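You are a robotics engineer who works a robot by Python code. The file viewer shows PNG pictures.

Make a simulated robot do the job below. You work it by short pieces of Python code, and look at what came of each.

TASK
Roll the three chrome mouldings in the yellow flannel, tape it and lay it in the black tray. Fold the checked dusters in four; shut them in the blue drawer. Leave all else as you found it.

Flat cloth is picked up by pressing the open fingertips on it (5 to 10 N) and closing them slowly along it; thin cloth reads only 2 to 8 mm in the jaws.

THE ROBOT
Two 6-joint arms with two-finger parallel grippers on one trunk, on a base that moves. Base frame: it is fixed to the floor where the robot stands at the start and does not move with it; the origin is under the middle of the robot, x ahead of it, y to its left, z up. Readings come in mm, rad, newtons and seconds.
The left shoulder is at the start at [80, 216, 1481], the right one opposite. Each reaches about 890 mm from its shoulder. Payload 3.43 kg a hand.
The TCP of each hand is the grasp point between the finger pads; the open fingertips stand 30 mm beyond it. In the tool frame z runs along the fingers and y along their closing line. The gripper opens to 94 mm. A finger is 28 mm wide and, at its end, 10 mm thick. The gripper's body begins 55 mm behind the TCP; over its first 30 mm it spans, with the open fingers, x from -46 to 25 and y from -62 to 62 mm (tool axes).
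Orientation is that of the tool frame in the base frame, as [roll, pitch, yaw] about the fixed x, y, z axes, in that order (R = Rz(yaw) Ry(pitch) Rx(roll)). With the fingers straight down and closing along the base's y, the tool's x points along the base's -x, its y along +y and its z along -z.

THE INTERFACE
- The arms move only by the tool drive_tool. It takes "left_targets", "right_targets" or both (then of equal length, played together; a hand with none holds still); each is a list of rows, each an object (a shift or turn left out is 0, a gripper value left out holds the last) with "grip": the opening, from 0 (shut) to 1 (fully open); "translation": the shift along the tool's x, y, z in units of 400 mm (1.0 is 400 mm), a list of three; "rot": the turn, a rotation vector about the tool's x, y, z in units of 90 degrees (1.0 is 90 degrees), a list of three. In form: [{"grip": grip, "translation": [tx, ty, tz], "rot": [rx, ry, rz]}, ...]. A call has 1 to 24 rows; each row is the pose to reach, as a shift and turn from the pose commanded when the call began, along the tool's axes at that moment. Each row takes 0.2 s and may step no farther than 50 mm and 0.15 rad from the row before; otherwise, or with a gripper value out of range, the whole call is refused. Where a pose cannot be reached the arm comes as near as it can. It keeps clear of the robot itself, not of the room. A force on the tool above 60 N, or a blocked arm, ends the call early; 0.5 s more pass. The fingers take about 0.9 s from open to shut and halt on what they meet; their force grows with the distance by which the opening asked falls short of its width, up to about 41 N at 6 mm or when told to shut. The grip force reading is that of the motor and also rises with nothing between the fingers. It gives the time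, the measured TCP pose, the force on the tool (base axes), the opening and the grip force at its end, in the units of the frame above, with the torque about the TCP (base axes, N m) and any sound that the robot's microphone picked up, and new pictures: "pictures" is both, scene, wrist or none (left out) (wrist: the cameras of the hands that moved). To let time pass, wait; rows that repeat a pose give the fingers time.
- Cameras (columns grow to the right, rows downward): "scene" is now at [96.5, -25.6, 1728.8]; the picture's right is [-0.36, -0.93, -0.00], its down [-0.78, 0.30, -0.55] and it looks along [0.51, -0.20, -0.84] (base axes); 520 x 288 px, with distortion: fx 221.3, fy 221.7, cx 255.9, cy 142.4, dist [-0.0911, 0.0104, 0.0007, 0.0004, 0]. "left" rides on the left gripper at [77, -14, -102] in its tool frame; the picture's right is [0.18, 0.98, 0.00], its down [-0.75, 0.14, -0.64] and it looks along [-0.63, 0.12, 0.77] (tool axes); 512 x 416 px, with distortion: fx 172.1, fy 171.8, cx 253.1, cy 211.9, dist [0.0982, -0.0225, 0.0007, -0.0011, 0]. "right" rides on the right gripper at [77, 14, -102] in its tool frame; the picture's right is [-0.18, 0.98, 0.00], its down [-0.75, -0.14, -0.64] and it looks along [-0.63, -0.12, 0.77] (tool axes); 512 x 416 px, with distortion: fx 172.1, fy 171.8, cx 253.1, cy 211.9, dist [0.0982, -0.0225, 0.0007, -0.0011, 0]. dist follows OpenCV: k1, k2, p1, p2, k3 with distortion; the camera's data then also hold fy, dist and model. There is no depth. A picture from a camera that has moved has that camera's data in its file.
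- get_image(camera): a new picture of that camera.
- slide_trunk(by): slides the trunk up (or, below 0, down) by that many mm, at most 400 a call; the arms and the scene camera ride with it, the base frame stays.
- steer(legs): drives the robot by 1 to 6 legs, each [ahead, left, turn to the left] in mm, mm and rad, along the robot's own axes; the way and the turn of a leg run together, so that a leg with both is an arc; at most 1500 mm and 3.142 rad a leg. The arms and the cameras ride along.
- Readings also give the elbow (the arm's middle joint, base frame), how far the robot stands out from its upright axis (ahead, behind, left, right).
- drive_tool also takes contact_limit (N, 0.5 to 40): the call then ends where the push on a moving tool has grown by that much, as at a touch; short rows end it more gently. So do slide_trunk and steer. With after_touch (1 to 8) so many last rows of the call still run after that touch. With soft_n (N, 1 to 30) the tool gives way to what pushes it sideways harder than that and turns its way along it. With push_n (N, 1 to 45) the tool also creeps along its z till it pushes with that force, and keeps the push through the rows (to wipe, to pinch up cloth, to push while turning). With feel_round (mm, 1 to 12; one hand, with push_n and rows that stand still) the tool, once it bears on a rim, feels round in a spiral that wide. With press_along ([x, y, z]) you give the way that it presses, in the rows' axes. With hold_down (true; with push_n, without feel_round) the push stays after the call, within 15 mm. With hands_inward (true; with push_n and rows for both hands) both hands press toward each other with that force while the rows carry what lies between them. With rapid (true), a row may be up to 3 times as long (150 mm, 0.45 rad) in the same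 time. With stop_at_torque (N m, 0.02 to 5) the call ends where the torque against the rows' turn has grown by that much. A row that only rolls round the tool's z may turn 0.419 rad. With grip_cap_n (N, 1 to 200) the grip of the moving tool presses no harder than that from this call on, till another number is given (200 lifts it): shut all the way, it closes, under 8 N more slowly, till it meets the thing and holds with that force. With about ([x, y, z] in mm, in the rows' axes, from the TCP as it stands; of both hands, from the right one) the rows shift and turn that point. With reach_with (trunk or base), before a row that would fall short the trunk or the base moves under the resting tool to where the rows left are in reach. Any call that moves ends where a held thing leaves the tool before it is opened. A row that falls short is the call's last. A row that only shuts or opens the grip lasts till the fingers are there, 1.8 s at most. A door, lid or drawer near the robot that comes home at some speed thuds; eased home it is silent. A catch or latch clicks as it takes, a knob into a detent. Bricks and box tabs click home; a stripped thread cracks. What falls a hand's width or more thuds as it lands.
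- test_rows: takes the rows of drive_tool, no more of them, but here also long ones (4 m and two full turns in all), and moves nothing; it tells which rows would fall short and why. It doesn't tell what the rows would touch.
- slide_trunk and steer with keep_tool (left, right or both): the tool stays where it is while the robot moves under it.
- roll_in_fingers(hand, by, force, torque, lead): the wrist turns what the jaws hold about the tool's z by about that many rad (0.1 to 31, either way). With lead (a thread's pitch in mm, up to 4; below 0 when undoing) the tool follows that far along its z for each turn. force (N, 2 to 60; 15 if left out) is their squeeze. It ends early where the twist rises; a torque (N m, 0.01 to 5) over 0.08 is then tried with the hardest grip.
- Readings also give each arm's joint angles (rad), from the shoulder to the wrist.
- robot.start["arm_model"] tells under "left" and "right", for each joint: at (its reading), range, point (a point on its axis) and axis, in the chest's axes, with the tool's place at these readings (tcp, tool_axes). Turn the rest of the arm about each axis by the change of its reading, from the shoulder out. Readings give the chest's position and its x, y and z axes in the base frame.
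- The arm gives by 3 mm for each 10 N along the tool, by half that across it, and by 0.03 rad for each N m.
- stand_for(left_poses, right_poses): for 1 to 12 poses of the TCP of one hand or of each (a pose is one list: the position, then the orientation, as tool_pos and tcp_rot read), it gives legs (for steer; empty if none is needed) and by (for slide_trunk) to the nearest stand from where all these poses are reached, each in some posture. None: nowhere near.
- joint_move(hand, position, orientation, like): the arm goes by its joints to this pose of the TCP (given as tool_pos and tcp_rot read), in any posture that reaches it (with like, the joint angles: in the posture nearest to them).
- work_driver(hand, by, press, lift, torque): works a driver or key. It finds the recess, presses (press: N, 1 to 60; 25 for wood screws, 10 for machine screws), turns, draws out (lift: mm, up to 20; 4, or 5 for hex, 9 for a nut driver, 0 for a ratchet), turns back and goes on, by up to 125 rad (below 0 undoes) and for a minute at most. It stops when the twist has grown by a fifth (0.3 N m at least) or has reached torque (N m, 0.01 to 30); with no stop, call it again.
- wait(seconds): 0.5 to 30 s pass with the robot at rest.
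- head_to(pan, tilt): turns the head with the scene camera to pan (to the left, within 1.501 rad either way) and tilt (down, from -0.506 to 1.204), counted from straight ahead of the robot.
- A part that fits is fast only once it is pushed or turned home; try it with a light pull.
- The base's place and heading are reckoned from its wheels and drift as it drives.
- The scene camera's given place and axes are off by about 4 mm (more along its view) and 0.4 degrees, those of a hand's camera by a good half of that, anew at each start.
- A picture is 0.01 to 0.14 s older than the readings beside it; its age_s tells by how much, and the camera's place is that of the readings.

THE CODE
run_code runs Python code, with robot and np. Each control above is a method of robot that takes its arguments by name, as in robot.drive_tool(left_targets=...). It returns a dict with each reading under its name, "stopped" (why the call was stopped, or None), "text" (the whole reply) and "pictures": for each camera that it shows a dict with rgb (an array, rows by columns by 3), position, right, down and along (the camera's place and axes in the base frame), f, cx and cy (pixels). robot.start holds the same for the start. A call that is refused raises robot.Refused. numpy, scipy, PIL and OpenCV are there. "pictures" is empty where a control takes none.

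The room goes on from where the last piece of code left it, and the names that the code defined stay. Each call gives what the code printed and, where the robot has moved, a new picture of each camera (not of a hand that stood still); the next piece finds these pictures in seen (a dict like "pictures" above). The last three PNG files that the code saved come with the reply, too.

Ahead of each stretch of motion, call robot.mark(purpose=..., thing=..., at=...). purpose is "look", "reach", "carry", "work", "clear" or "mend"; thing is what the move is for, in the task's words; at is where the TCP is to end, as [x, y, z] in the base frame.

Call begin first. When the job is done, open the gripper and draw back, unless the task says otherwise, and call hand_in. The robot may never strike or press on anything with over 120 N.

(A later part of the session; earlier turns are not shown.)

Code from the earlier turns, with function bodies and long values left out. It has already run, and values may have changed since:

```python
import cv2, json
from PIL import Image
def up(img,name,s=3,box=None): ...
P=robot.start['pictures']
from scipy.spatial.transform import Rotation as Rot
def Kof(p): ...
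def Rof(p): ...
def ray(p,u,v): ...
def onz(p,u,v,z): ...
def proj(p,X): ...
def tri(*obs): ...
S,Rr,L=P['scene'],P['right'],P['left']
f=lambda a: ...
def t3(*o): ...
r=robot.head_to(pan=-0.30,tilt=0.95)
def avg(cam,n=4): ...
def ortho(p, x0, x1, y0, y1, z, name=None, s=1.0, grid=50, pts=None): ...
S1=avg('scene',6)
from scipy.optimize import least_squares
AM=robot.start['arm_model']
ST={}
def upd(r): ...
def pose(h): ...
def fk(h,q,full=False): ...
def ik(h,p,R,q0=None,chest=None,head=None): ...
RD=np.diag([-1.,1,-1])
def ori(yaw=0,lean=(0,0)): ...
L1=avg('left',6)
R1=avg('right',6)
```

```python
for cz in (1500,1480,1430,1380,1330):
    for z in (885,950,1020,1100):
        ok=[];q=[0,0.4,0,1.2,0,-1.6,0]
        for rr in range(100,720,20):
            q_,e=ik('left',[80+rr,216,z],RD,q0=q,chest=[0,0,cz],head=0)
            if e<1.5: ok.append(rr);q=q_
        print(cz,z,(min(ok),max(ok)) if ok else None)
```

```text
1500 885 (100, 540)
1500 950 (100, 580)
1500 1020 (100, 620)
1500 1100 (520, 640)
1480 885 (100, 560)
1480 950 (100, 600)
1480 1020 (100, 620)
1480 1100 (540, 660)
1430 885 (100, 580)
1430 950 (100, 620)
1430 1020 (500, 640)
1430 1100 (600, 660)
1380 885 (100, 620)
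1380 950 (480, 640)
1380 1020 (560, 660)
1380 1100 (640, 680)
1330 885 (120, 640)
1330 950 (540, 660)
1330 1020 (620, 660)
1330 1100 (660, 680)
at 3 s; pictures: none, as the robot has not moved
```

```python
GR={'left':1.0,'right':1.0}
def show(r,hands=('left','right')):
    upd(r)
    print('t',r.get('time'),'stopped:',r.get('stopped'))
    for h in hands:
        print(' ',h,r[h+'_tool_pos'],r[h+'_tcp_rot'],'F',r[h+'_contact_force'],'open',r[h+'_opening'],'gf',r[h+'_grasp_force'],'q',np.round(r[h+'_joint angles'],2).tolist())
    known=('left_','right_','time','trunk travel','robot x','stands out','chest','head pan')
    ex=[l for l in r['text'].split('\n') if not l.startswith(known)]
    if ex: print('  >>',' | '.join(ex))
def ang(A,B): return np.linalg.norm(Rot.from_matrix(A.T@B).as_rotvec())
def W(p=None,R=None,g=None,v=None,n=None): return dict(p=None if p is None else np.array(p,float),R=R,g=g,v=v,n=n)
def plan(paths,v=40,w=0.14,smooth=True,start=None):
    hs=list(paths);N=len(paths[hs[0]])
    cur={h:(start[h] if start else (*pose(h),GR[h])) for h in hs}
    out={h:[cur[h]] for h in hs}
    for i in range(N):
        nx={};n=1
        for h in hs:
            a=paths[h][i];p0,R0,g0=cur[h]
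            nx[h]=(p0 if a['p'] is None else a['p'],R0 if a['R'] is None else a['R'],g0 if a['g'] is None else a['g'])
            n=max(n,int(np.ceil(np.linalg.norm(nx[h][0]-p0)/(a['v'] or v))),int(np.ceil(ang(R0,nx[h][1])/w)),a['n'] or 1)
        for h in hs:
            p0,R0,g0=cur[h];p1,R1,g1=nx[h];rv=Rot.from_matrix(R0.T@R1).as_rotvec()
            for k in range(1,n+1):
                t=k/n;out[h].append((p0+(p1-p0)*t,R0@Rot.from_rotvec(rv*t).as_matrix(),g0+(g1-g0)*t))
        cur=nx
    if smooth:
        for h in hs:
            o=out[h];ps=np.array([a[0] for a in o]);q=ps.copy()
            for k in range(1,len(o)-1):
                a=np.linalg.norm(ps[k]-ps[k-1]);b=np.linalg.norm(ps[k+1]-ps[k])
                if a>8 and b>8:
                    m=min(a,b);q[k]=ps[k]+0.2*m*((ps[k-1]-ps[k])/a+(ps[k+1]-ps[k])/b)
            out[h]=[(q[k],o[k][1],o[k][2]) for k in range(len(o))]
    return {h:out[h][1:] for h in hs}
def rows_of(seq,p0,R0,g0):
    rows=[]
    for p,R,g in seq:
        d={'translation':(R0.T@(p-p0)/400).tolist(),'rot':(Rot.from_matrix(R0.T@R).as_rotvec()/(np.pi/2)).tolist()}
        if abs(g-g0)>1e-6: d['grip']=float(np.clip(g,0,1))
        g0=g;rows.append(d)
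    return rows
def check(seqs):
    for h,seq in seqs.items():
        q=ST[h+'_joint angles'];bad=[];jump=0
        for k,(p,R,g) in enumerate(seq):
            q2,e=ik(h,p,R,q0=q);jump=max(jump,np.abs(np.array(q2)-q).max());q=q2
            if e>2: bad.append((k,e))
        print('check',h,len(seq),'rows; bad',bad,'max joint step',round(jump,2),'end q',q.tolist())
        if bad: return False
    return True
LAST={}
def run(seqs,pics='none',quiet=False,**kw):
    global LAST
    hs=list(seqs);n=len(seqs[hs[0]]);nc=int(np.ceil(n/24));sz=int(np.ceil(n/nc))
    base={h:pose(h) for h in hs}
    for c in range(nc):
        a={h+'_targets':rows_of(seqs[h][c*sz:(c+1)*sz],*base[h],GR[h]) for h in hs}
        if c==nc-1 and pics!='none': a['pictures']=pics
        r=robot.drive_tool(**a,**kw);upd(r);LAST=r
        for h in hs:
            e=seqs[h][min(n,(c+1)*sz)-1];base[h]=e[:2];GR[h]=e[2]
        if r['stopped']: break
    if not quiet or r['stopped']: show(r,hs)
    return r
def mv(left=None,right=None,v=40,w=0.14,smooth=True,dry=False,chk=True,**kw):
    paths={h:x for h,x in (('left',left),('right',right)) if x}
    s=plan(paths,v,w,smooth)
    if dry: return check(s)
    if chk:
        import io,contextlib
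        b=io.StringIO()
        with contextlib.redirect_stdout(b): ok=check(s)
        if not ok: raise RuntimeError(b.getvalue())
    return run(s,**kw)
robot.mark(purpose='reach',thing='chrome mouldings and yellow flannel',at=[600,-330,1066])
r=robot.steer(legs=[[100,-272,-0.063]]);show(r);print(r['robot x, y, heading'],r['chest position'],r['stands out'])
```

```text
t 5.0 stopped: None
  left [597.9, -327.2, 1066.3] [-3.14, 0.0, 3.081] F [-0.9, -0.4, 0.0] open 94.1 gf 0.1 q [-0.52, 0.45, 0.0, 1.56, 0.0, -2.01, 0.52]
  right [315.1, -978.2, 1001.8] [-3.138, 0.0, 3.08] F [-1.1, -1.1, 3.1] open 94.1 gf 0.1 q [1.2, 0.47, 0.0, 1.32, 0.0, -1.78, -1.2]
[94.7, -269.2, -0.06] [91.0, -267.4, 1480.5] [560.0, 400.0, 380.0, 750.0]
at 5 s; pictures: scene, right, left
```

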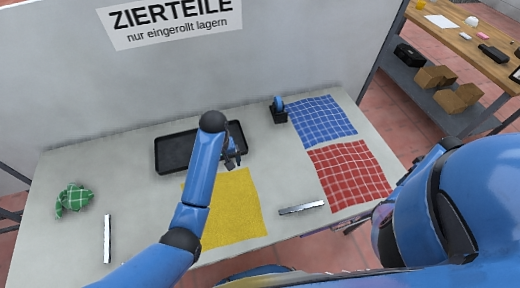

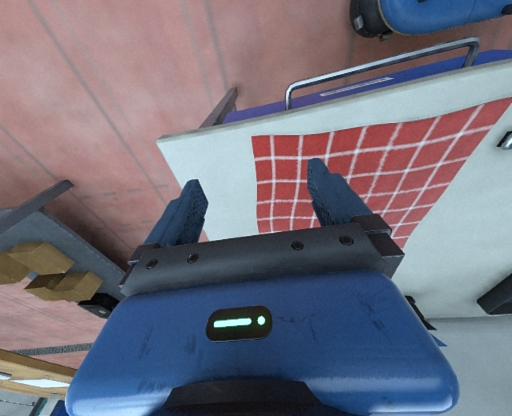

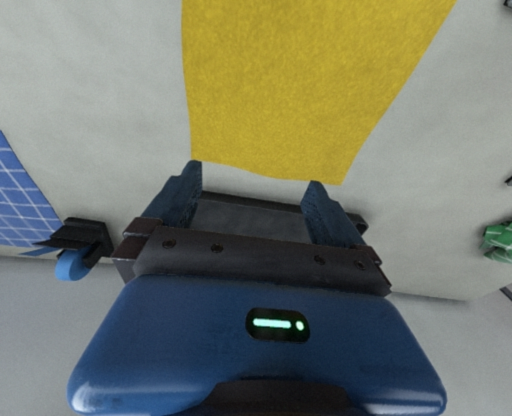

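```python
S2=avg('scene',6);L2=avg('left',6);R2=avg('right',6)
ortho(S2,250,1050,-1150,600,855,'o.png',s=1.0,grid=100)
up(np.ascontiguousarray(L2['rgb'][::-1,::-1]),'l.png',10,(512-130,416-300,512,416-200))
up(R2['rgb'],'r.png',3)
```

```text
at 5 s; pictures: o.png, l.png, r.png
```

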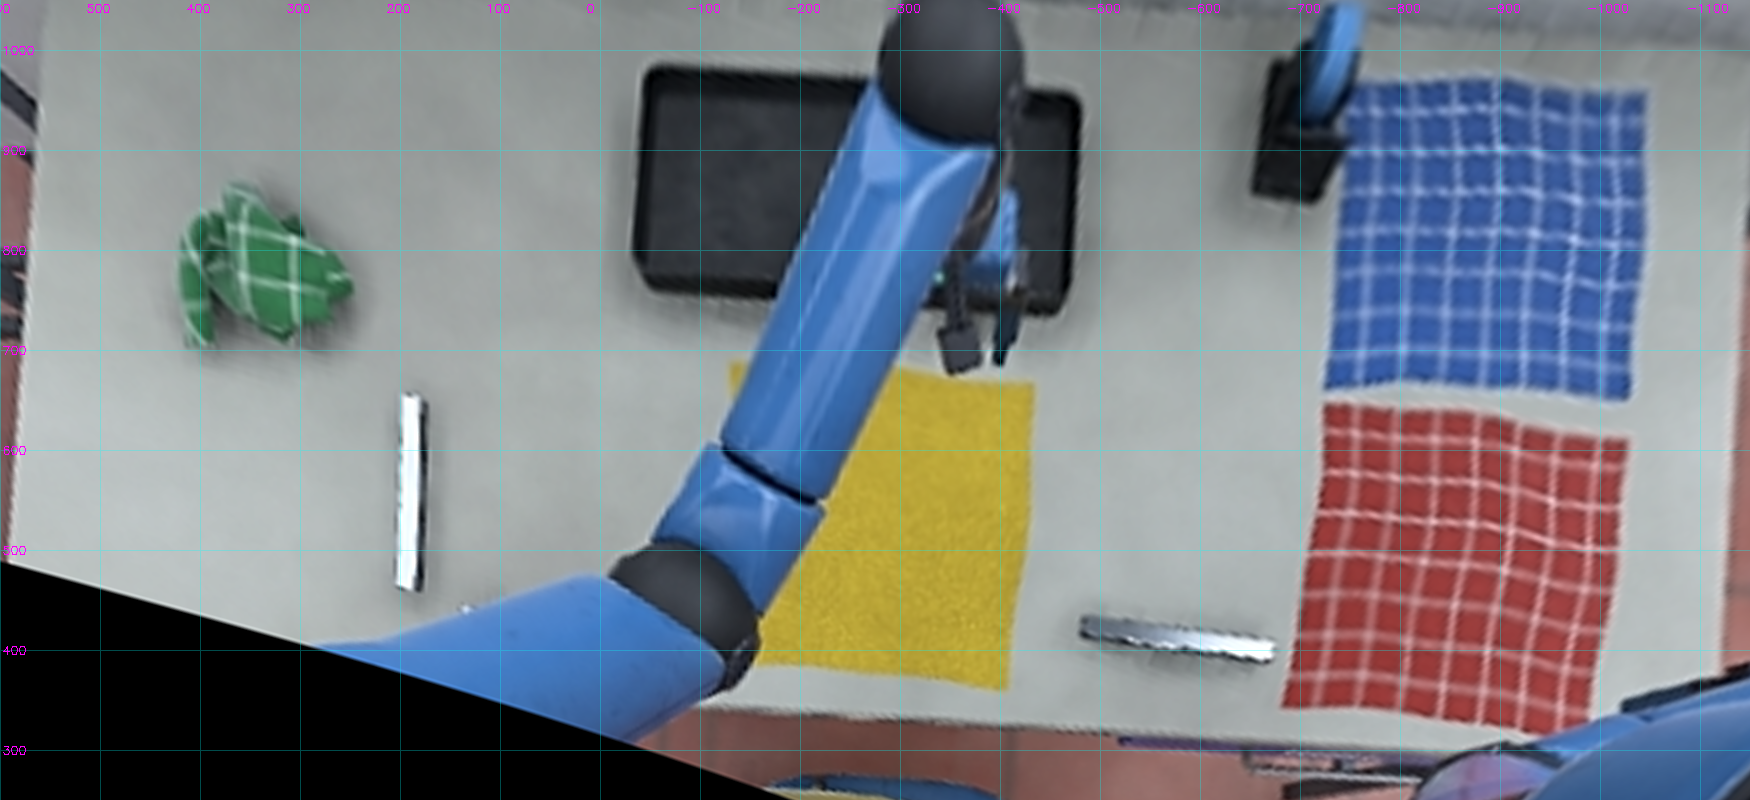

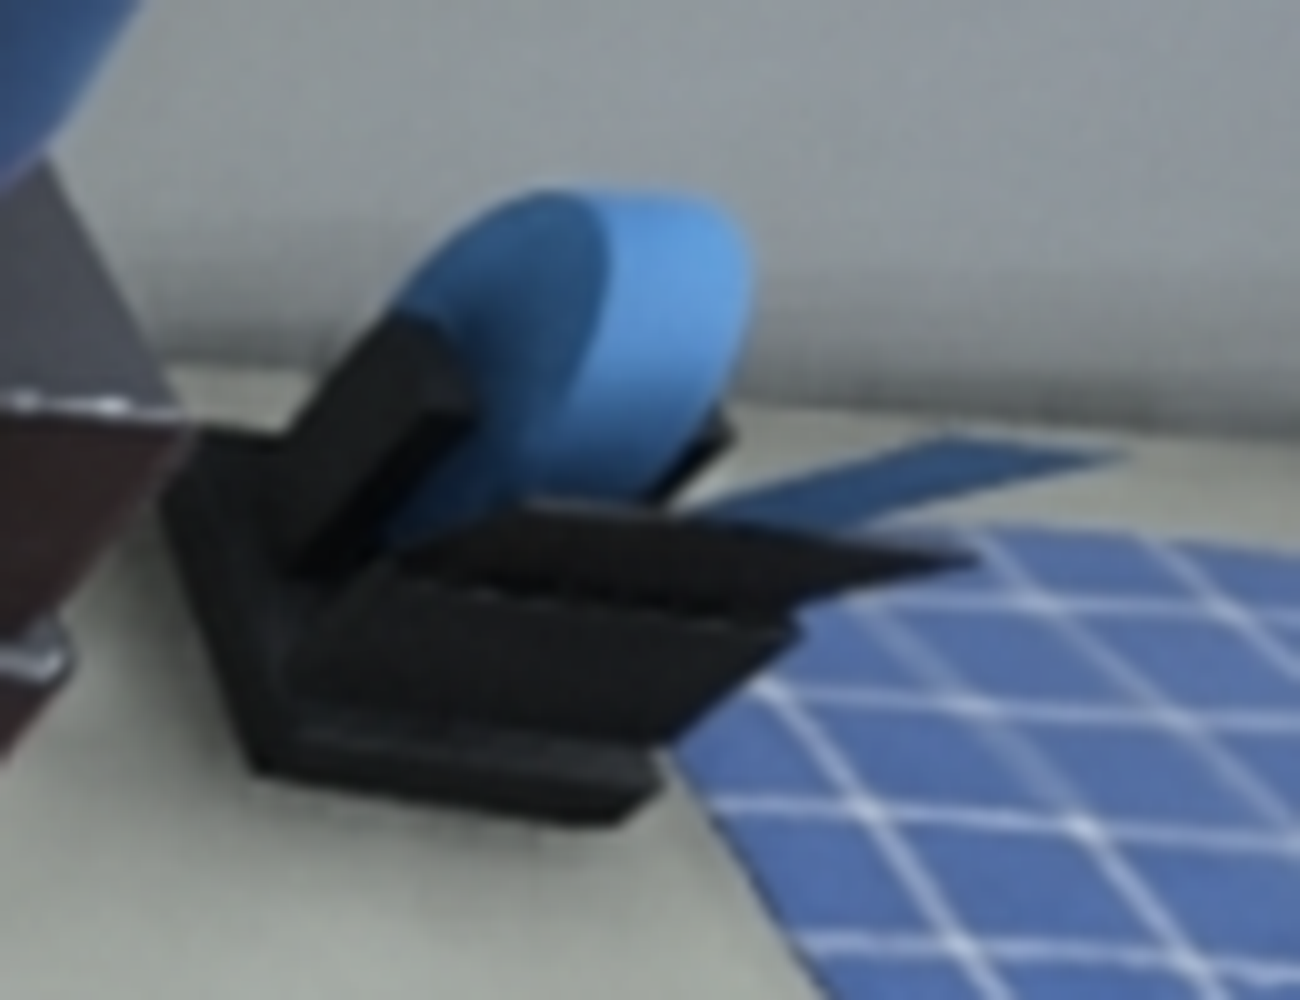

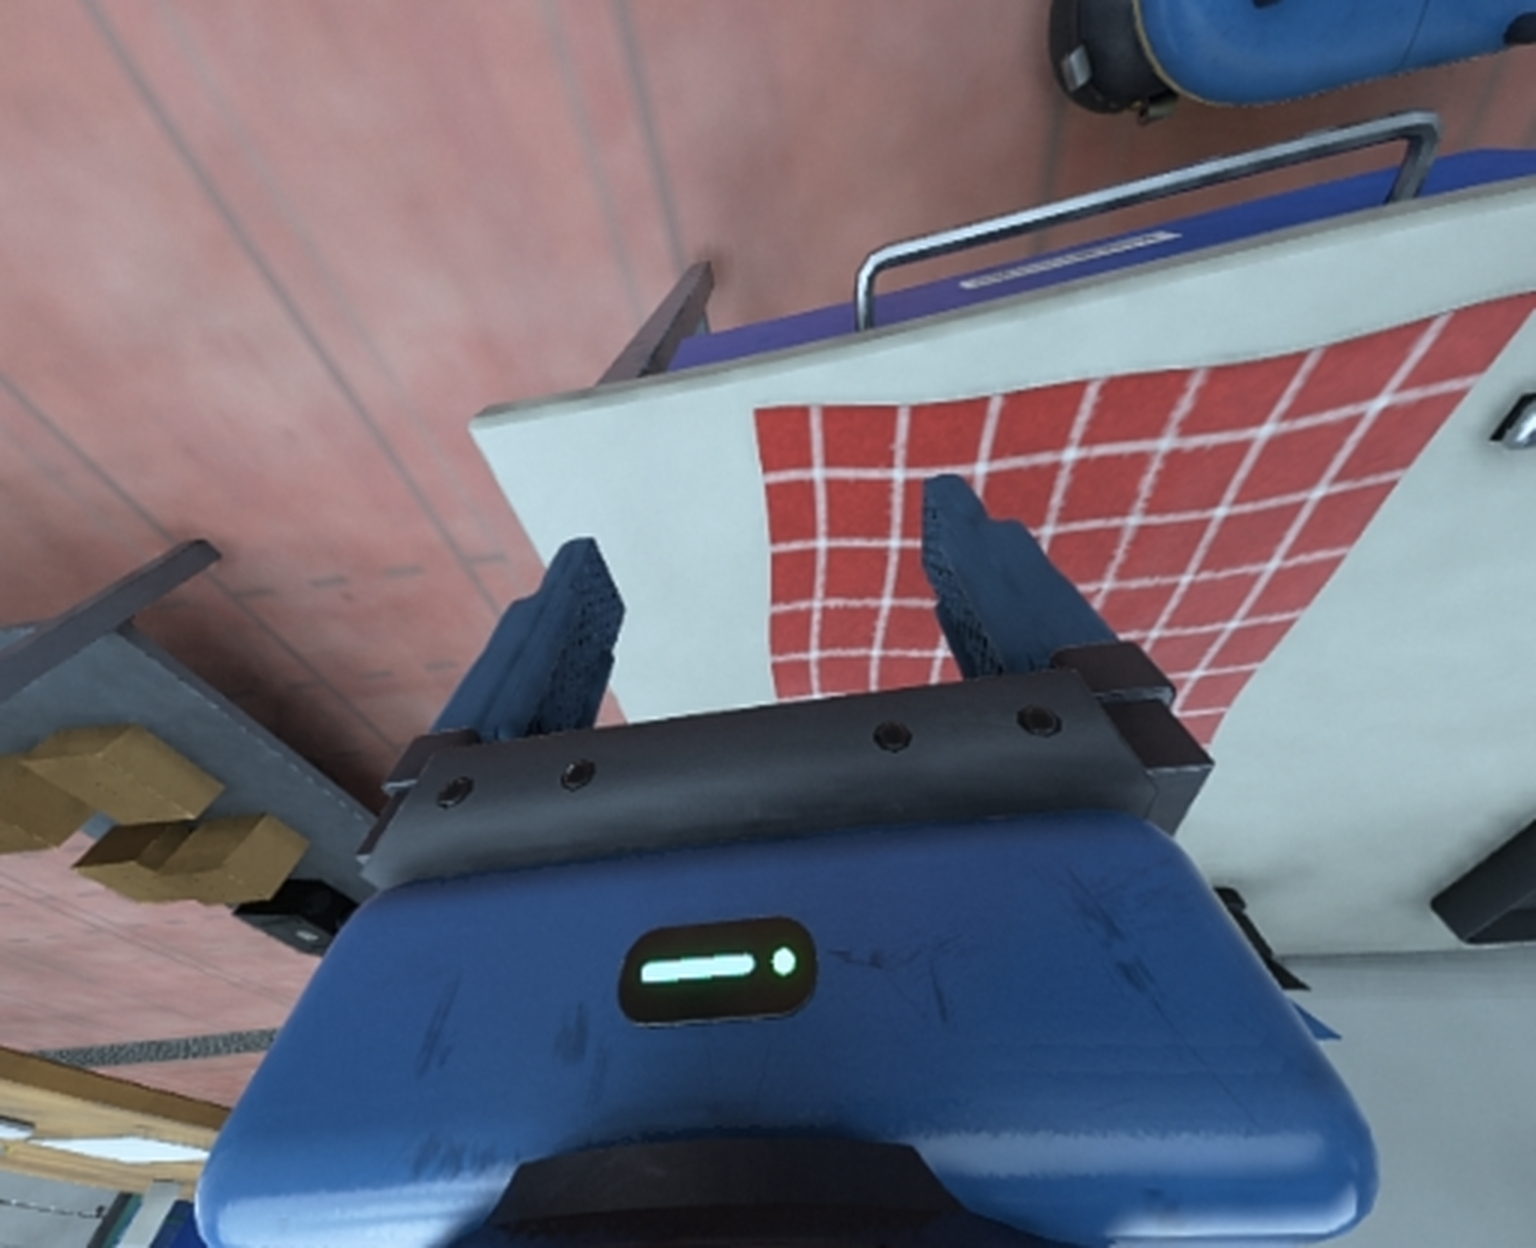

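```python
print('red corner',t3((Rr,268,593),(R2,755,409)),'table corner',t3((Rr,8,597),(R2,470,427)))
print('handle',t3((Rr,420,465),(R2,870,263)),t3((Rr,800,427),(R2,1430,122)))
print('flannel far right',t3((L,47,505),(L2,573,480)))
robot.mark(purpose='reach',thing='chrome mouldings',at=[434,34,885])
r=mv(left=[W([434,34,950],ori(-91.1),0.55)],right=[W([412,-578,950],ori(82.6),0.55)])
La=avg('left',4);Ra=avg('right',4)
ortho(La,340,560,-120,180,865,'l.png',s=3,grid=20)
ortho(Ra,320,540,-720,-420,865,'r.png',s=3,grid=20)
```

```text
red corner (array([ 311.1, -978.9,  852.8]), [0.7, 0.7]) table corner (array([  289.5, -1108.1,   853.2]), [1.2, 1.2])
handle (array([ 281. , -912.5,  774.9]), [0.3, 0.3]) (array([ 297.8, -675.8,  772.8]), [0.9, 0.9])
flannel far right (array([ 670.4, -437.7,  852.3]), [1.2, 1.2])
Traceback (most recent call last):
  File "code8", line 6, in <module>
    r=mv(left=[W([434,34,950],ori(-91.1),0.55)],right=[W([412,-578,950],ori(82.6),0.55)])
  File "code6", line 75, in mv
    if not ok: raise RuntimeError(b.getvalue())
               ^^^^^^^^^^^^^^^^^^^^^^^^^^^^^^^^
RuntimeError: check left 11 rows; bad [(0, 3.7), (1, 5.1), (2, 4.5), (3, 2.3)] max joint step 0.27 end q [0.41, -0.24, 0.0, 2.04, -0.0, -1.8, -1.94]
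at 5 s; pictures: none, as the robot has not moved
```

```python
r=mv(left=[W([555,-230,1005],ori(-28),0.85),W([434,34,950],ori(-91.1),0.55)],right=[W([342,-866,988],ori(21),0.85),W([412,-578,950],ori(82.6),0.55)])
La=avg('left',4);Ra=avg('right',4)
ortho(La,340,560,-120,180,865,'l.png',s=3,grid=20)
ortho(Ra,320,540,-720,-420,865,'r.png',s=3,grid=20)
```

```text
t 8.2 stopped: None
  left [434.3, 31.2, 950.5] [-3.141, -0.002, 1.552] F [-1.2, -0.9, 1.1] open 51.8 gf 0.1 q [0.42, -0.24, 0.0, 2.04, -0.0, -1.8, -1.95]
  right [412.3, -581.0, 948.9] [3.136, 0.002, -1.698] F [-2.2, -0.3, 2.0] open 52.2 gf 0.1 q [0.28, -0.24, 0.0, 2.03, 0.0, -1.8, -1.78]
  >> left joints allow a turn about the tool's z of: [1.047, -4.887] | right joints allow a turn about the tool's z of: [4.712, -1.222]
at 8 s; pictures: scene, right, left, l.png, r.png
```

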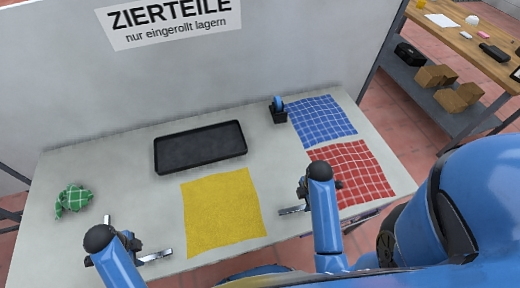

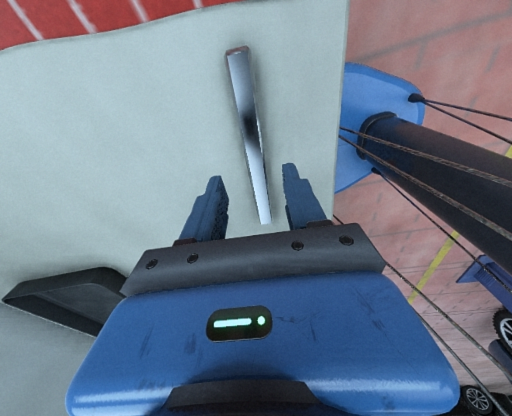

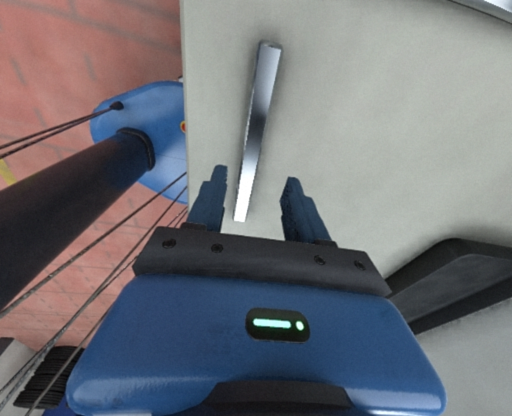

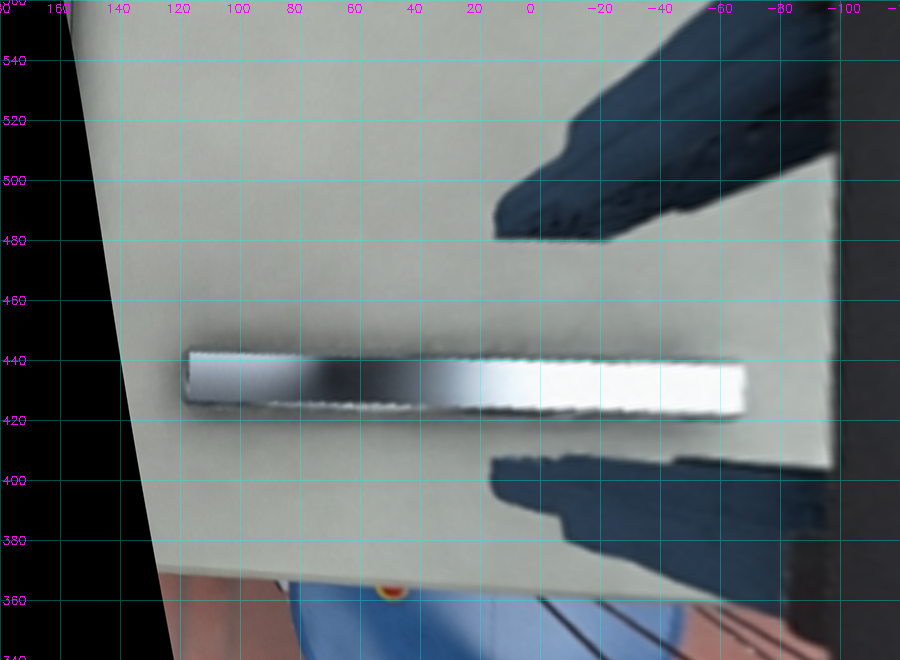

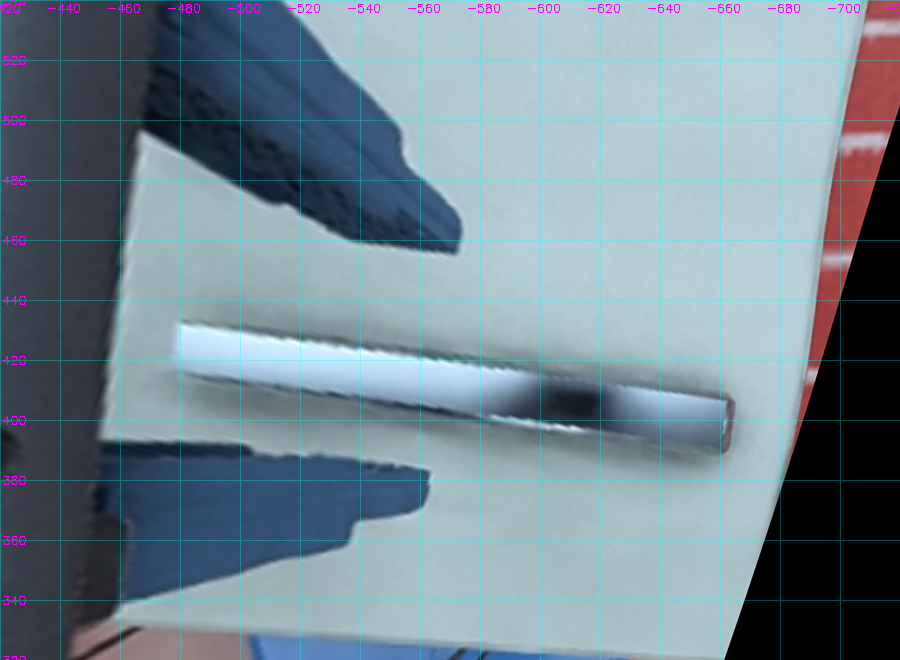

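```python
r=mv(left=[W([432,25,894],ori(-91.2),0.5)],right=[W([411,-571,894],ori(82.3),0.5)],v=30)
r=mv(left=[W([432,25,876],v=3)],right=[W([411,-571,876],v=3)],contact_limit=6)
```

```text
t 9.5 stopped: None
  left [432.1, 25.0, 893.6] [-3.141, -0.002, 1.552] F [-1.6, 0.4, 1.7] open 46.1 gf 0.0 q [0.39, -0.26, 0.0, 1.88, -0.0, -1.62, -1.92]
  right [411.2, -570.2, 894.2] [-3.14, 0.0, -1.707] F [-0.9, 0.2, 3.5] open 47.0 gf 0.0 q [0.24, -0.26, 0.0, 1.87, 0.0, -1.62, -1.74]
  >> left joints allow a turn about the tool's z of: [1.047, -4.887] | right joints allow a turn about the tool's z of: [4.712, -1.222]
t 10.8 stopped: stopped in row 4 (right hand): the force on the tool changed by as much as was asked; the commanded pose now lies on the row's line, as far along as the tool got
  left [431.6, 25.0, 889.8] [-3.141, -0.002, 1.552] F [0.1, 0.7, 1.6] open 46.1 gf 0.1 q [0.39, -0.26, 0.0, 1.87, -0.0, -1.61, -1.92]
  right [411.0, -569.9, 890.1] [-3.14, 0.0, -1.707] F [-0.3, 0.6, 3.9] open 47.0 gf 0.0 q [0.24, -0.25, 0.0, 1.86, 0.0, -1.61, -1.74]
  >> left joints allow a turn about the tool's z of: [1.047, -4.887] | right joints allow a turn about the tool's z of: [4.712, -1.222] | stopped in row 4 (right hand): the force on the tool changed by as much as was asked; the commanded pose now lies on the row's line, as far along as the tool got
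at 11 s; pictures: scene, right, left
```

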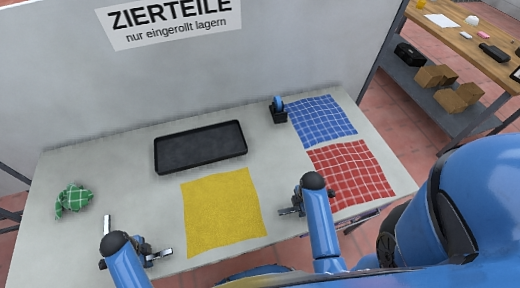

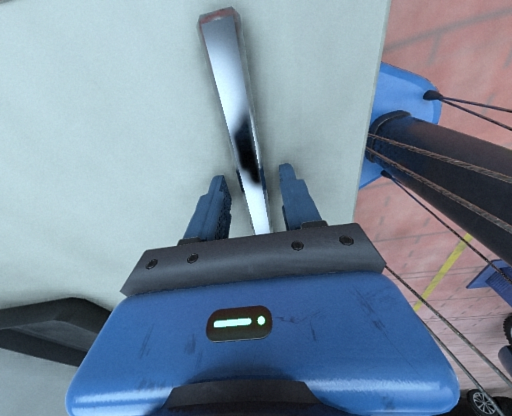

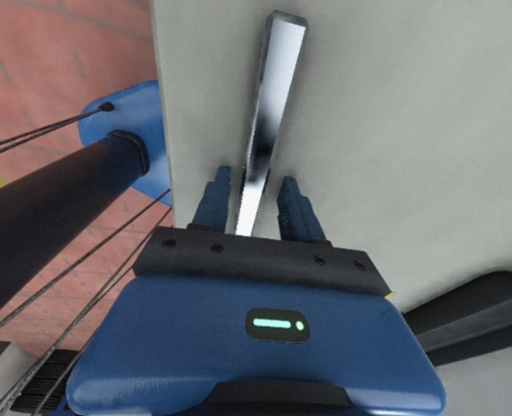

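```python
Lb=avg('left',4);Rb=avg('right',4)
def side(ims,name):
    H=max(i.shape[0] for i in ims)
    Image.fromarray(np.hstack([np.pad(i,((0,H-i.shape[0]),(0,6),(0,0))) for i in ims])).save(name)
def crop(p,cx,cy,hw=25,s=12):
    im=p['rgb'];im=np.pad(im,((hw,hw),(hw,hw),(0,0)))[cy:cy+2*hw,cx:cx+2*hw]
    im=np.array(Image.fromarray(im).resize((2*hw*s,2*hw*s),Image.BICUBIC))
    for k in range(0,2*hw):
        if (cx-hw+k)%10==0: cv2.line(im,(k*s+s//2,0),(k*s+s//2,12),(255,0,255),1);cv2.putText(im,str(cx-hw+k),(k*s-8,26),0,.45,(255,0,255),1)
        if (cy-hw+k)%10==0: cv2.line(im,(0,k*s+s//2),(12,k*s+s//2),(255,0,255),1);cv2.putText(im,str(cy-hw+k),(14,k*s+10),0,.45,(255,0,255),1)
    return im
side([crop(La,270,50),crop(Lb,290,28)],'l.png')
side([crop(Ra,238,55),crop(Rb,219,25)],'r.png')
# table edge: compare orthos at several heights
for z in (850,855,860):
    out=[]
    for p,yy in ((La,60),(Lb,60),(Ra,-620),(Rb,-620)):
        im=ortho(p,300,390,yy-5,yy+5,z,s=4,grid=0).astype(float).mean(1)
        g=np.abs(np.diff(im,axis=0)).sum(1);out.append(round(390-(np.argmax(g)+1)/4,1))
    print(z,out)
```

```text
850 [np.float64(360.2), np.float64(361.0), np.float64(317.8), np.float64(315.2)]
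855 [np.float64(361.8), np.float64(363.0), np.float64(319.8), np.float64(317.8)]
860 [np.float64(363.2), np.float64(364.8), np.float64(321.5), np.float64(320.2)]
at 11 s; pictures: l.png, r.png
```

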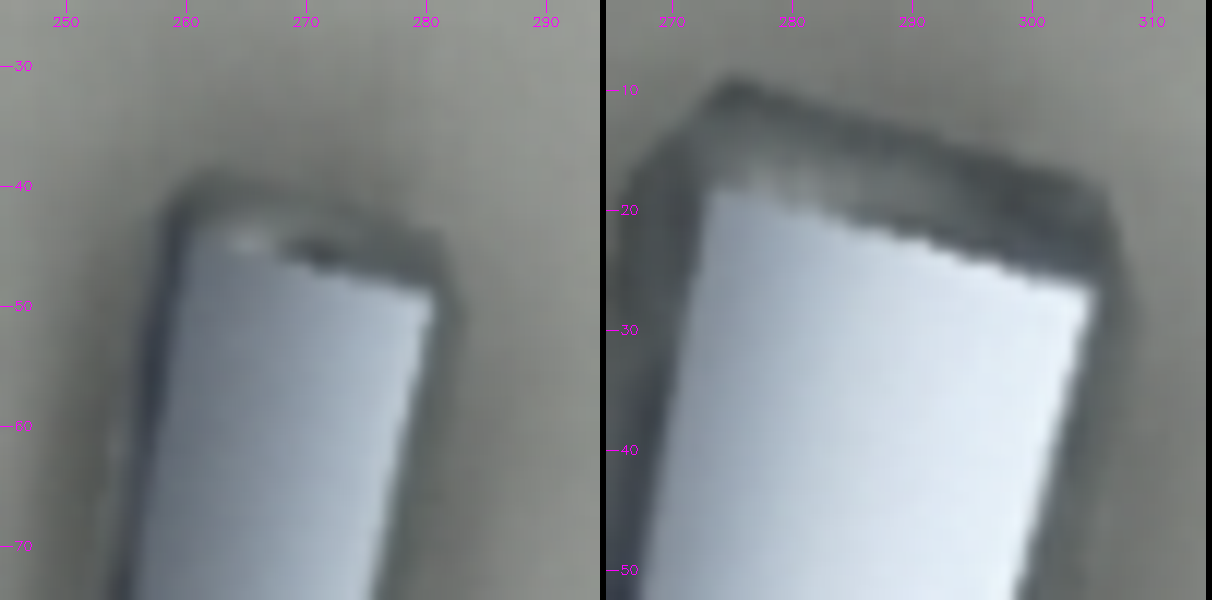

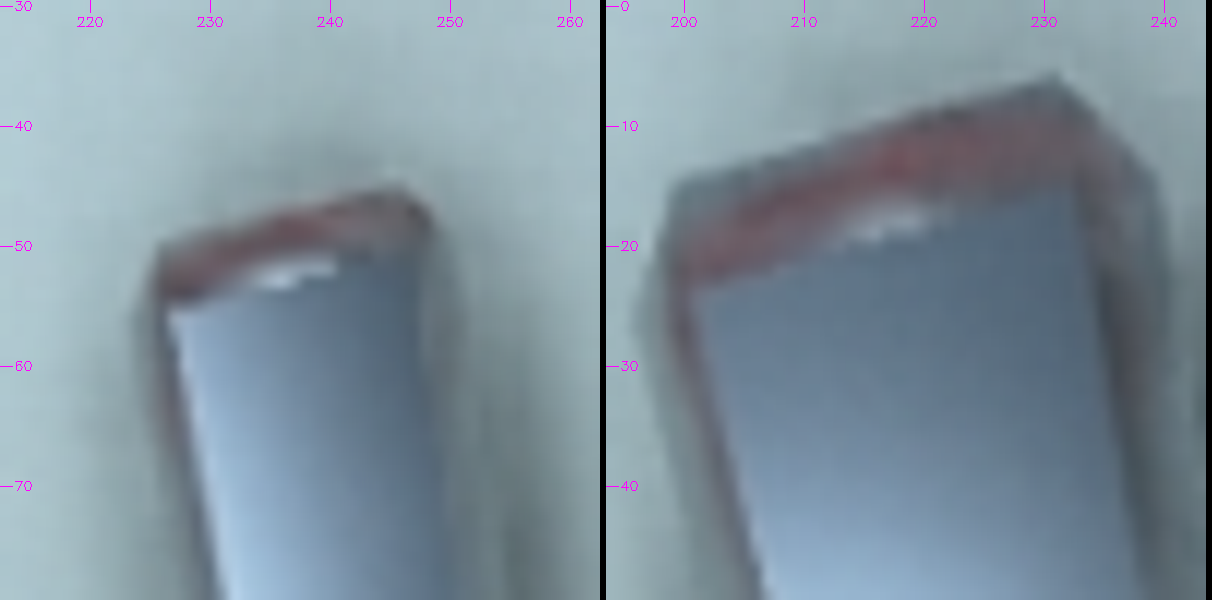

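```python
for z in (860,865,870,875,880):
    a=[onz(La,260.6,43.7,z),onz(La,280.6,49,z)];b=[onz(Lb,273,18.3,z),onz(Lb,305.5,26.5,z)]
    c=[onz(Ra,226.7,55.5,z),onz(Ra,247,50,z)];d=[onz(Rb,200.7,23.8,z),onz(Rb,232.5,14.5,z)]
    print(z,[round(np.linalg.norm(q[0]-q[1]),2) for q in (a,b,c,d)],[np.round((q[0]+q[1])[:2]/2,1).tolist() for q in (a,b,c,d)])
print(tri((La,270.6,46.3),(L,f(1118),f(272))))
print(robot.wait(seconds=0.5)['text'])
```

```text
860 [np.float64(16.09), np.float64(16.86), np.float64(16.45), np.float64(16.44)] [[435.0, 117.3], [435.7, 117.1], [398.6, -661.5], [398.8, -662.1]]
865 [np.float64(15.67), np.float64(16.22), np.float64(16.02), np.float64(15.82)] [[434.7, 117.1], [435.1, 116.5], [398.3, -661.4], [398.3, -661.4]]
870 [np.float64(15.25), np.float64(15.58), np.float64(15.59), np.float64(15.19)] [[434.4, 116.8], [434.5, 115.8], [398.0, -661.2], [397.8, -660.7]]
875 [np.float64(14.84), np.float64(14.94), np.float64(15.16), np.float64(14.57)] [[434.0, 116.5], [433.9, 115.2], [397.8, -661.0], [397.3, -659.9]]
880 [np.float64(14.42), np.float64(14.31), np.float64(14.73), np.float64(13.95)] [[433.7, 116.3], [433.3, 114.6], [397.5, -660.8], [396.8, -659.2]]
(array([434.8, 116.4, 881. ]), [1.2, 1.2])
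time: 11.3
left_tool_pos: [431.7, 25.0, 889.7]
left_tcp_rot: [-3.14, -0.002, 1.552]
left_contact_force: [-0.2, 0.9, 1.4]
left_mean force: [-0.4, 0.84, 1.53]
left_wrist_torque: [-0.15, -0.01, 0.12]
left_opening: 46.1
left_grasp_force: 0.1
left_joint angles: [0.393, -0.26, 0.0, 1.866, -0.002, -1.606, -1.923]
left_elbow: [131.0, -80.0, 1121.0]
right_tool_pos: [411.1, -570.0, 890.0]
right_tcp_rot: [-3.142, 0.0, -1.707]
right_contact_force: [-0.8, 0.8, 3.7]
right_mean force: [-0.64, 0.71, 3.83]
right_wrist_torque: [-0.08, -0.11, 0.16]
right_opening: 47.0
right_grasp_force: 0.0
right_joint angles: [0.243, -0.253, 0.0, 1.861, 0.002, -1.607, -1.737]
right_elbow: [107.0, -475.0, 1120.0]
trunk travel left (down, up): [-812.0, 28.0]
robot x, y, heading: [94.7, -269.3, -0.06]
stands out: [390.0, 400.0, 420.0, 380.0]
chest position: [92.1, -271.3, 1480.4]
chest axes: [[0.9982, -0.0601, 0.0], [0.0601, 0.9982, -0.0001], [0.0, 0.0001, 1.0]]
head pan, tilt: [-0.3, 0.951]
at 11 s; pictures: scene
```

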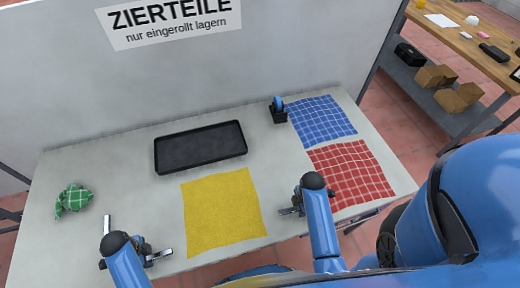

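```python
ZT=860.
r=mv(left=[W([432,25,891],g=0,n=4),W(n=1)],right=[W([411,-570,891],g=0,n=4),W(n=1)])
S3=avg('scene',6)
ortho(S3,320,740,-480,-60,861,'o.png',s=2.4,grid=20)
ortho(L2,500,740,-480,-60,861,'l.png',s=2.4,grid=20)
```

```text
t 13.1 stopped: None
  left [433.0, 24.7, 891.0] [-3.14, -0.002, 1.552] F [-0.1, -0.1, 1.1] open 20.8 gf 40.0 q [0.39, -0.26, 0.0, 1.87, -0.0, -1.61, -1.92]
  right [411.2, -570.6, 890.8] [-3.142, 0.0, -1.707] F [-0.3, -0.2, 2.7] open 20.8 gf 39.8 q [0.24, -0.25, 0.0, 1.86, 0.0, -1.61, -1.74]
  >> left joints allow a turn about the tool's z of: [1.047, -4.887] | right joints allow a turn about the tool's z of: [4.712, -1.222]
at 13 s; pictures: scene, right, left, o.png, l.png
```

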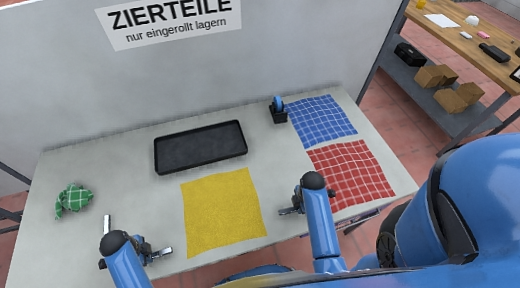

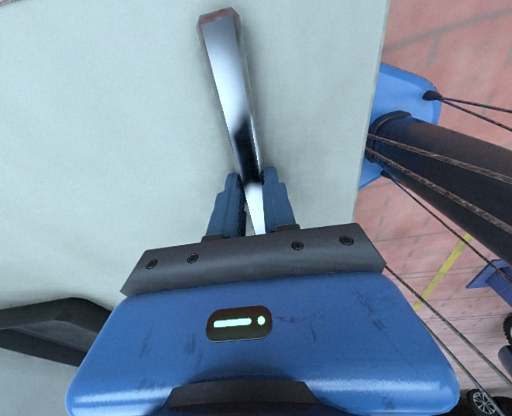

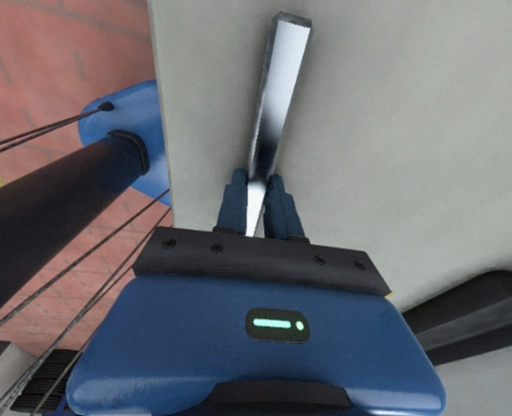

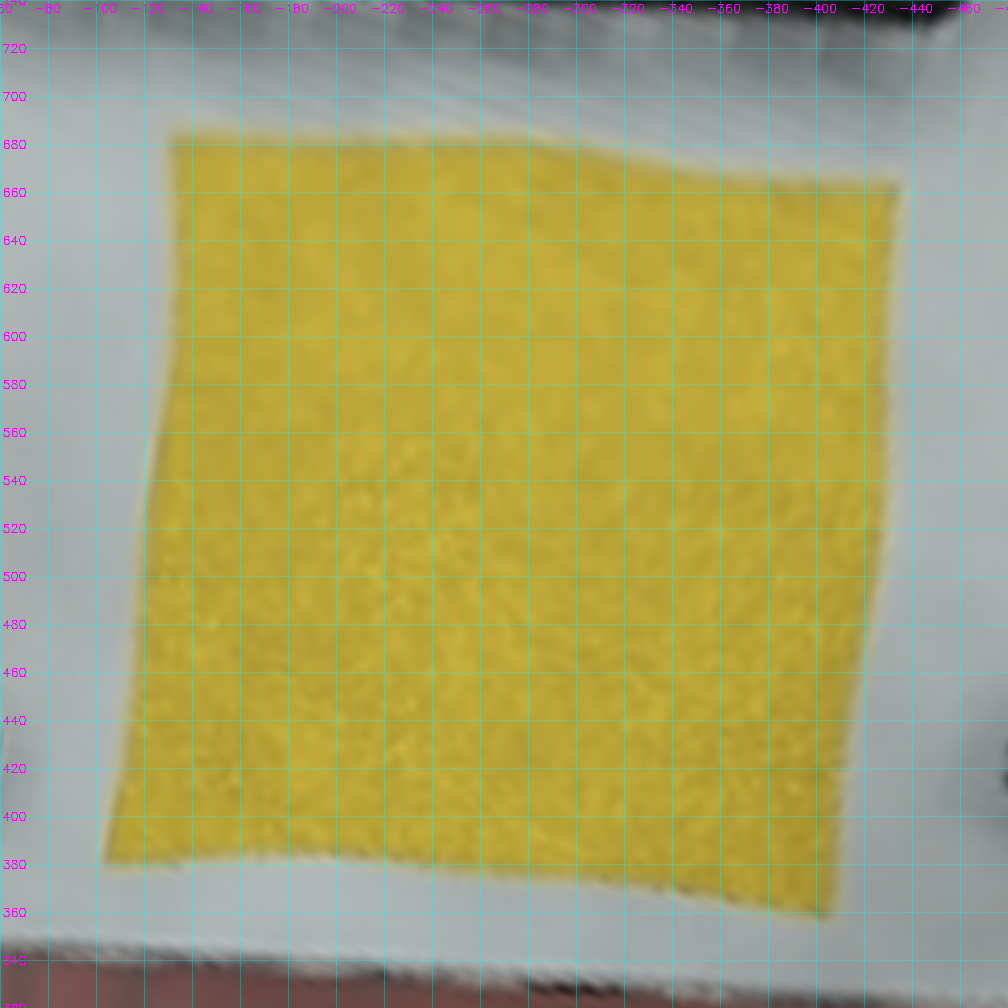

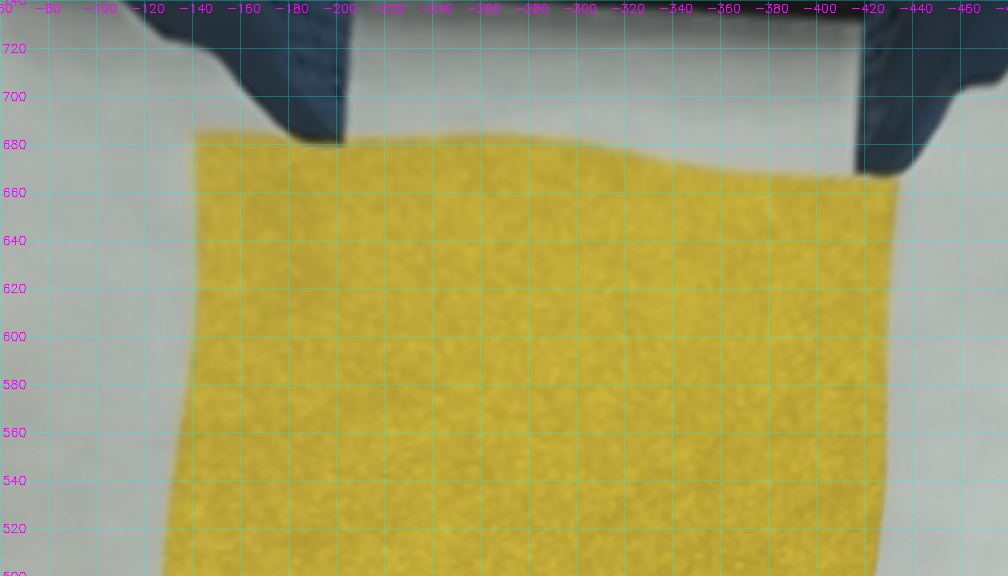

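```python
FA=-4.3;FO=np.array([376.,-259.])
def uv_(a): a=np.radians(a);return np.array([np.cos(a),np.sin(a)]),np.array([-np.sin(a),np.cos(a)])
def F(u,w,z): eu,ew=uv_(FA);return np.r_[FO+u*eu+w*ew,z]
def toF(p): eu,ew=uv_(FA);d=np.array(p[:2])-FO;return np.array([d@eu,d@ew,p[2]]).round(1)
g_=lambda mm:mm/94.
RL=ori(-90+FA);RR=ori(90+FA)
robot.mark(purpose='carry',thing='chrome mouldings',at=F(105,0,894).tolist())
r=mv(right=[W([413,-565,925],v=25),W(F(105,-12,925),RR),W(F(105,0,903),v=15),W(F(105,0,894),v=5)],
     left=[W([433,25,925],v=25),W(F(71,240,930),RL),W(F(71,232,930)),W(F(71,230,930))])
```

```text
t 16.3 stopped: None
  left [463.9, -34.1, 930.1] [-3.138, 0.007, 1.494] F [-0.4, 0.7, 0.7] open 20.8 gf 40.5 q [0.16, -0.21, 0.0, 1.95, 0.0, -1.74, -1.75]
  right [480.7, -267.2, 894.7] [-3.138, -0.002, -1.648] F [-1.7, 0.2, 3.0] open 20.8 gf 40.6 q [-0.67, 0.1, 0.0, 1.51, -0.0, -1.61, -0.88]
  >> left joints allow a turn about the tool's z of: [1.222, -4.712] | right joints allow a turn about the tool's z of: [3.84, -2.094]
at 16 s; pictures: scene, right, left
```

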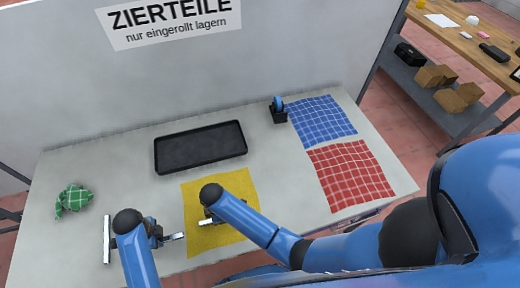

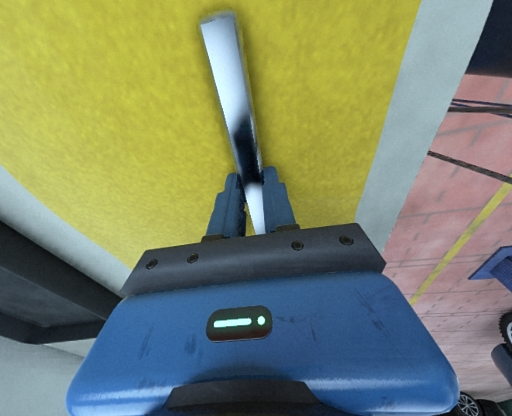

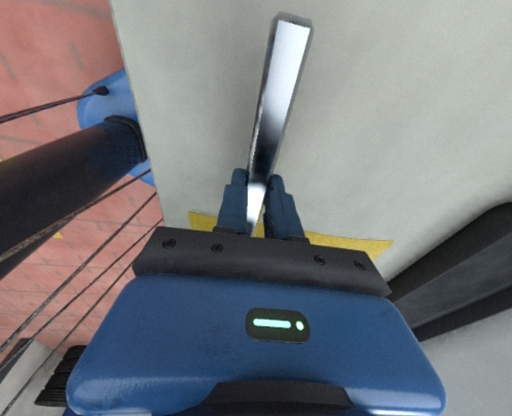

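```python
robot.mark(purpose='clear',thing='chrome moulding',at=F(80,-230,945).tolist())
r=mv(right=[W(F(105,0,893.3),n=1),W(g=g_(34),n=2),W(n=1)],quiet=True)
robot.mark(purpose='carry',thing='second chrome moulding',at=F(71,0,893.5).tolist())
r=mv(right=[W(F(105,-5,930),v=25),W(F(80,-215,945)),W(F(80,-228,945)),W(F(80,-230,945))],
     left=[W(F(71,225,930)),W(F(71,12,925)),W(F(71,0,903),v=15),W(F(71,0,893.3),v=5)])
up(avg('left',3)['rgb'],'l.png',2);up(avg('right',3)['rgb'],'r.png',2)
```

```text
t 20.1 stopped: None
  left [446.9, -264.9, 891.9] [-3.138, 0.005, 1.494] F [-0.2, -0.7, 0.1] open 20.8 gf 40.5 q [-0.6, -0.07, 0.0, 1.69, 0.01, -1.62, -0.99]
  right [439.0, -494.5, 944.0] [-3.138, 0.0, -1.648] F [-1.9, -0.2, 3.2] open 33.9 gf 0.0 q [-0.05, -0.21, 0.0, 1.99, 0.0, -1.78, -1.5]
  >> left joints allow a turn about the tool's z of: [1.92, -3.84] | right joints allow a turn about the tool's z of: [4.363, -1.396]
at 20 s; pictures: scene, right, left, l.png, r.png
```

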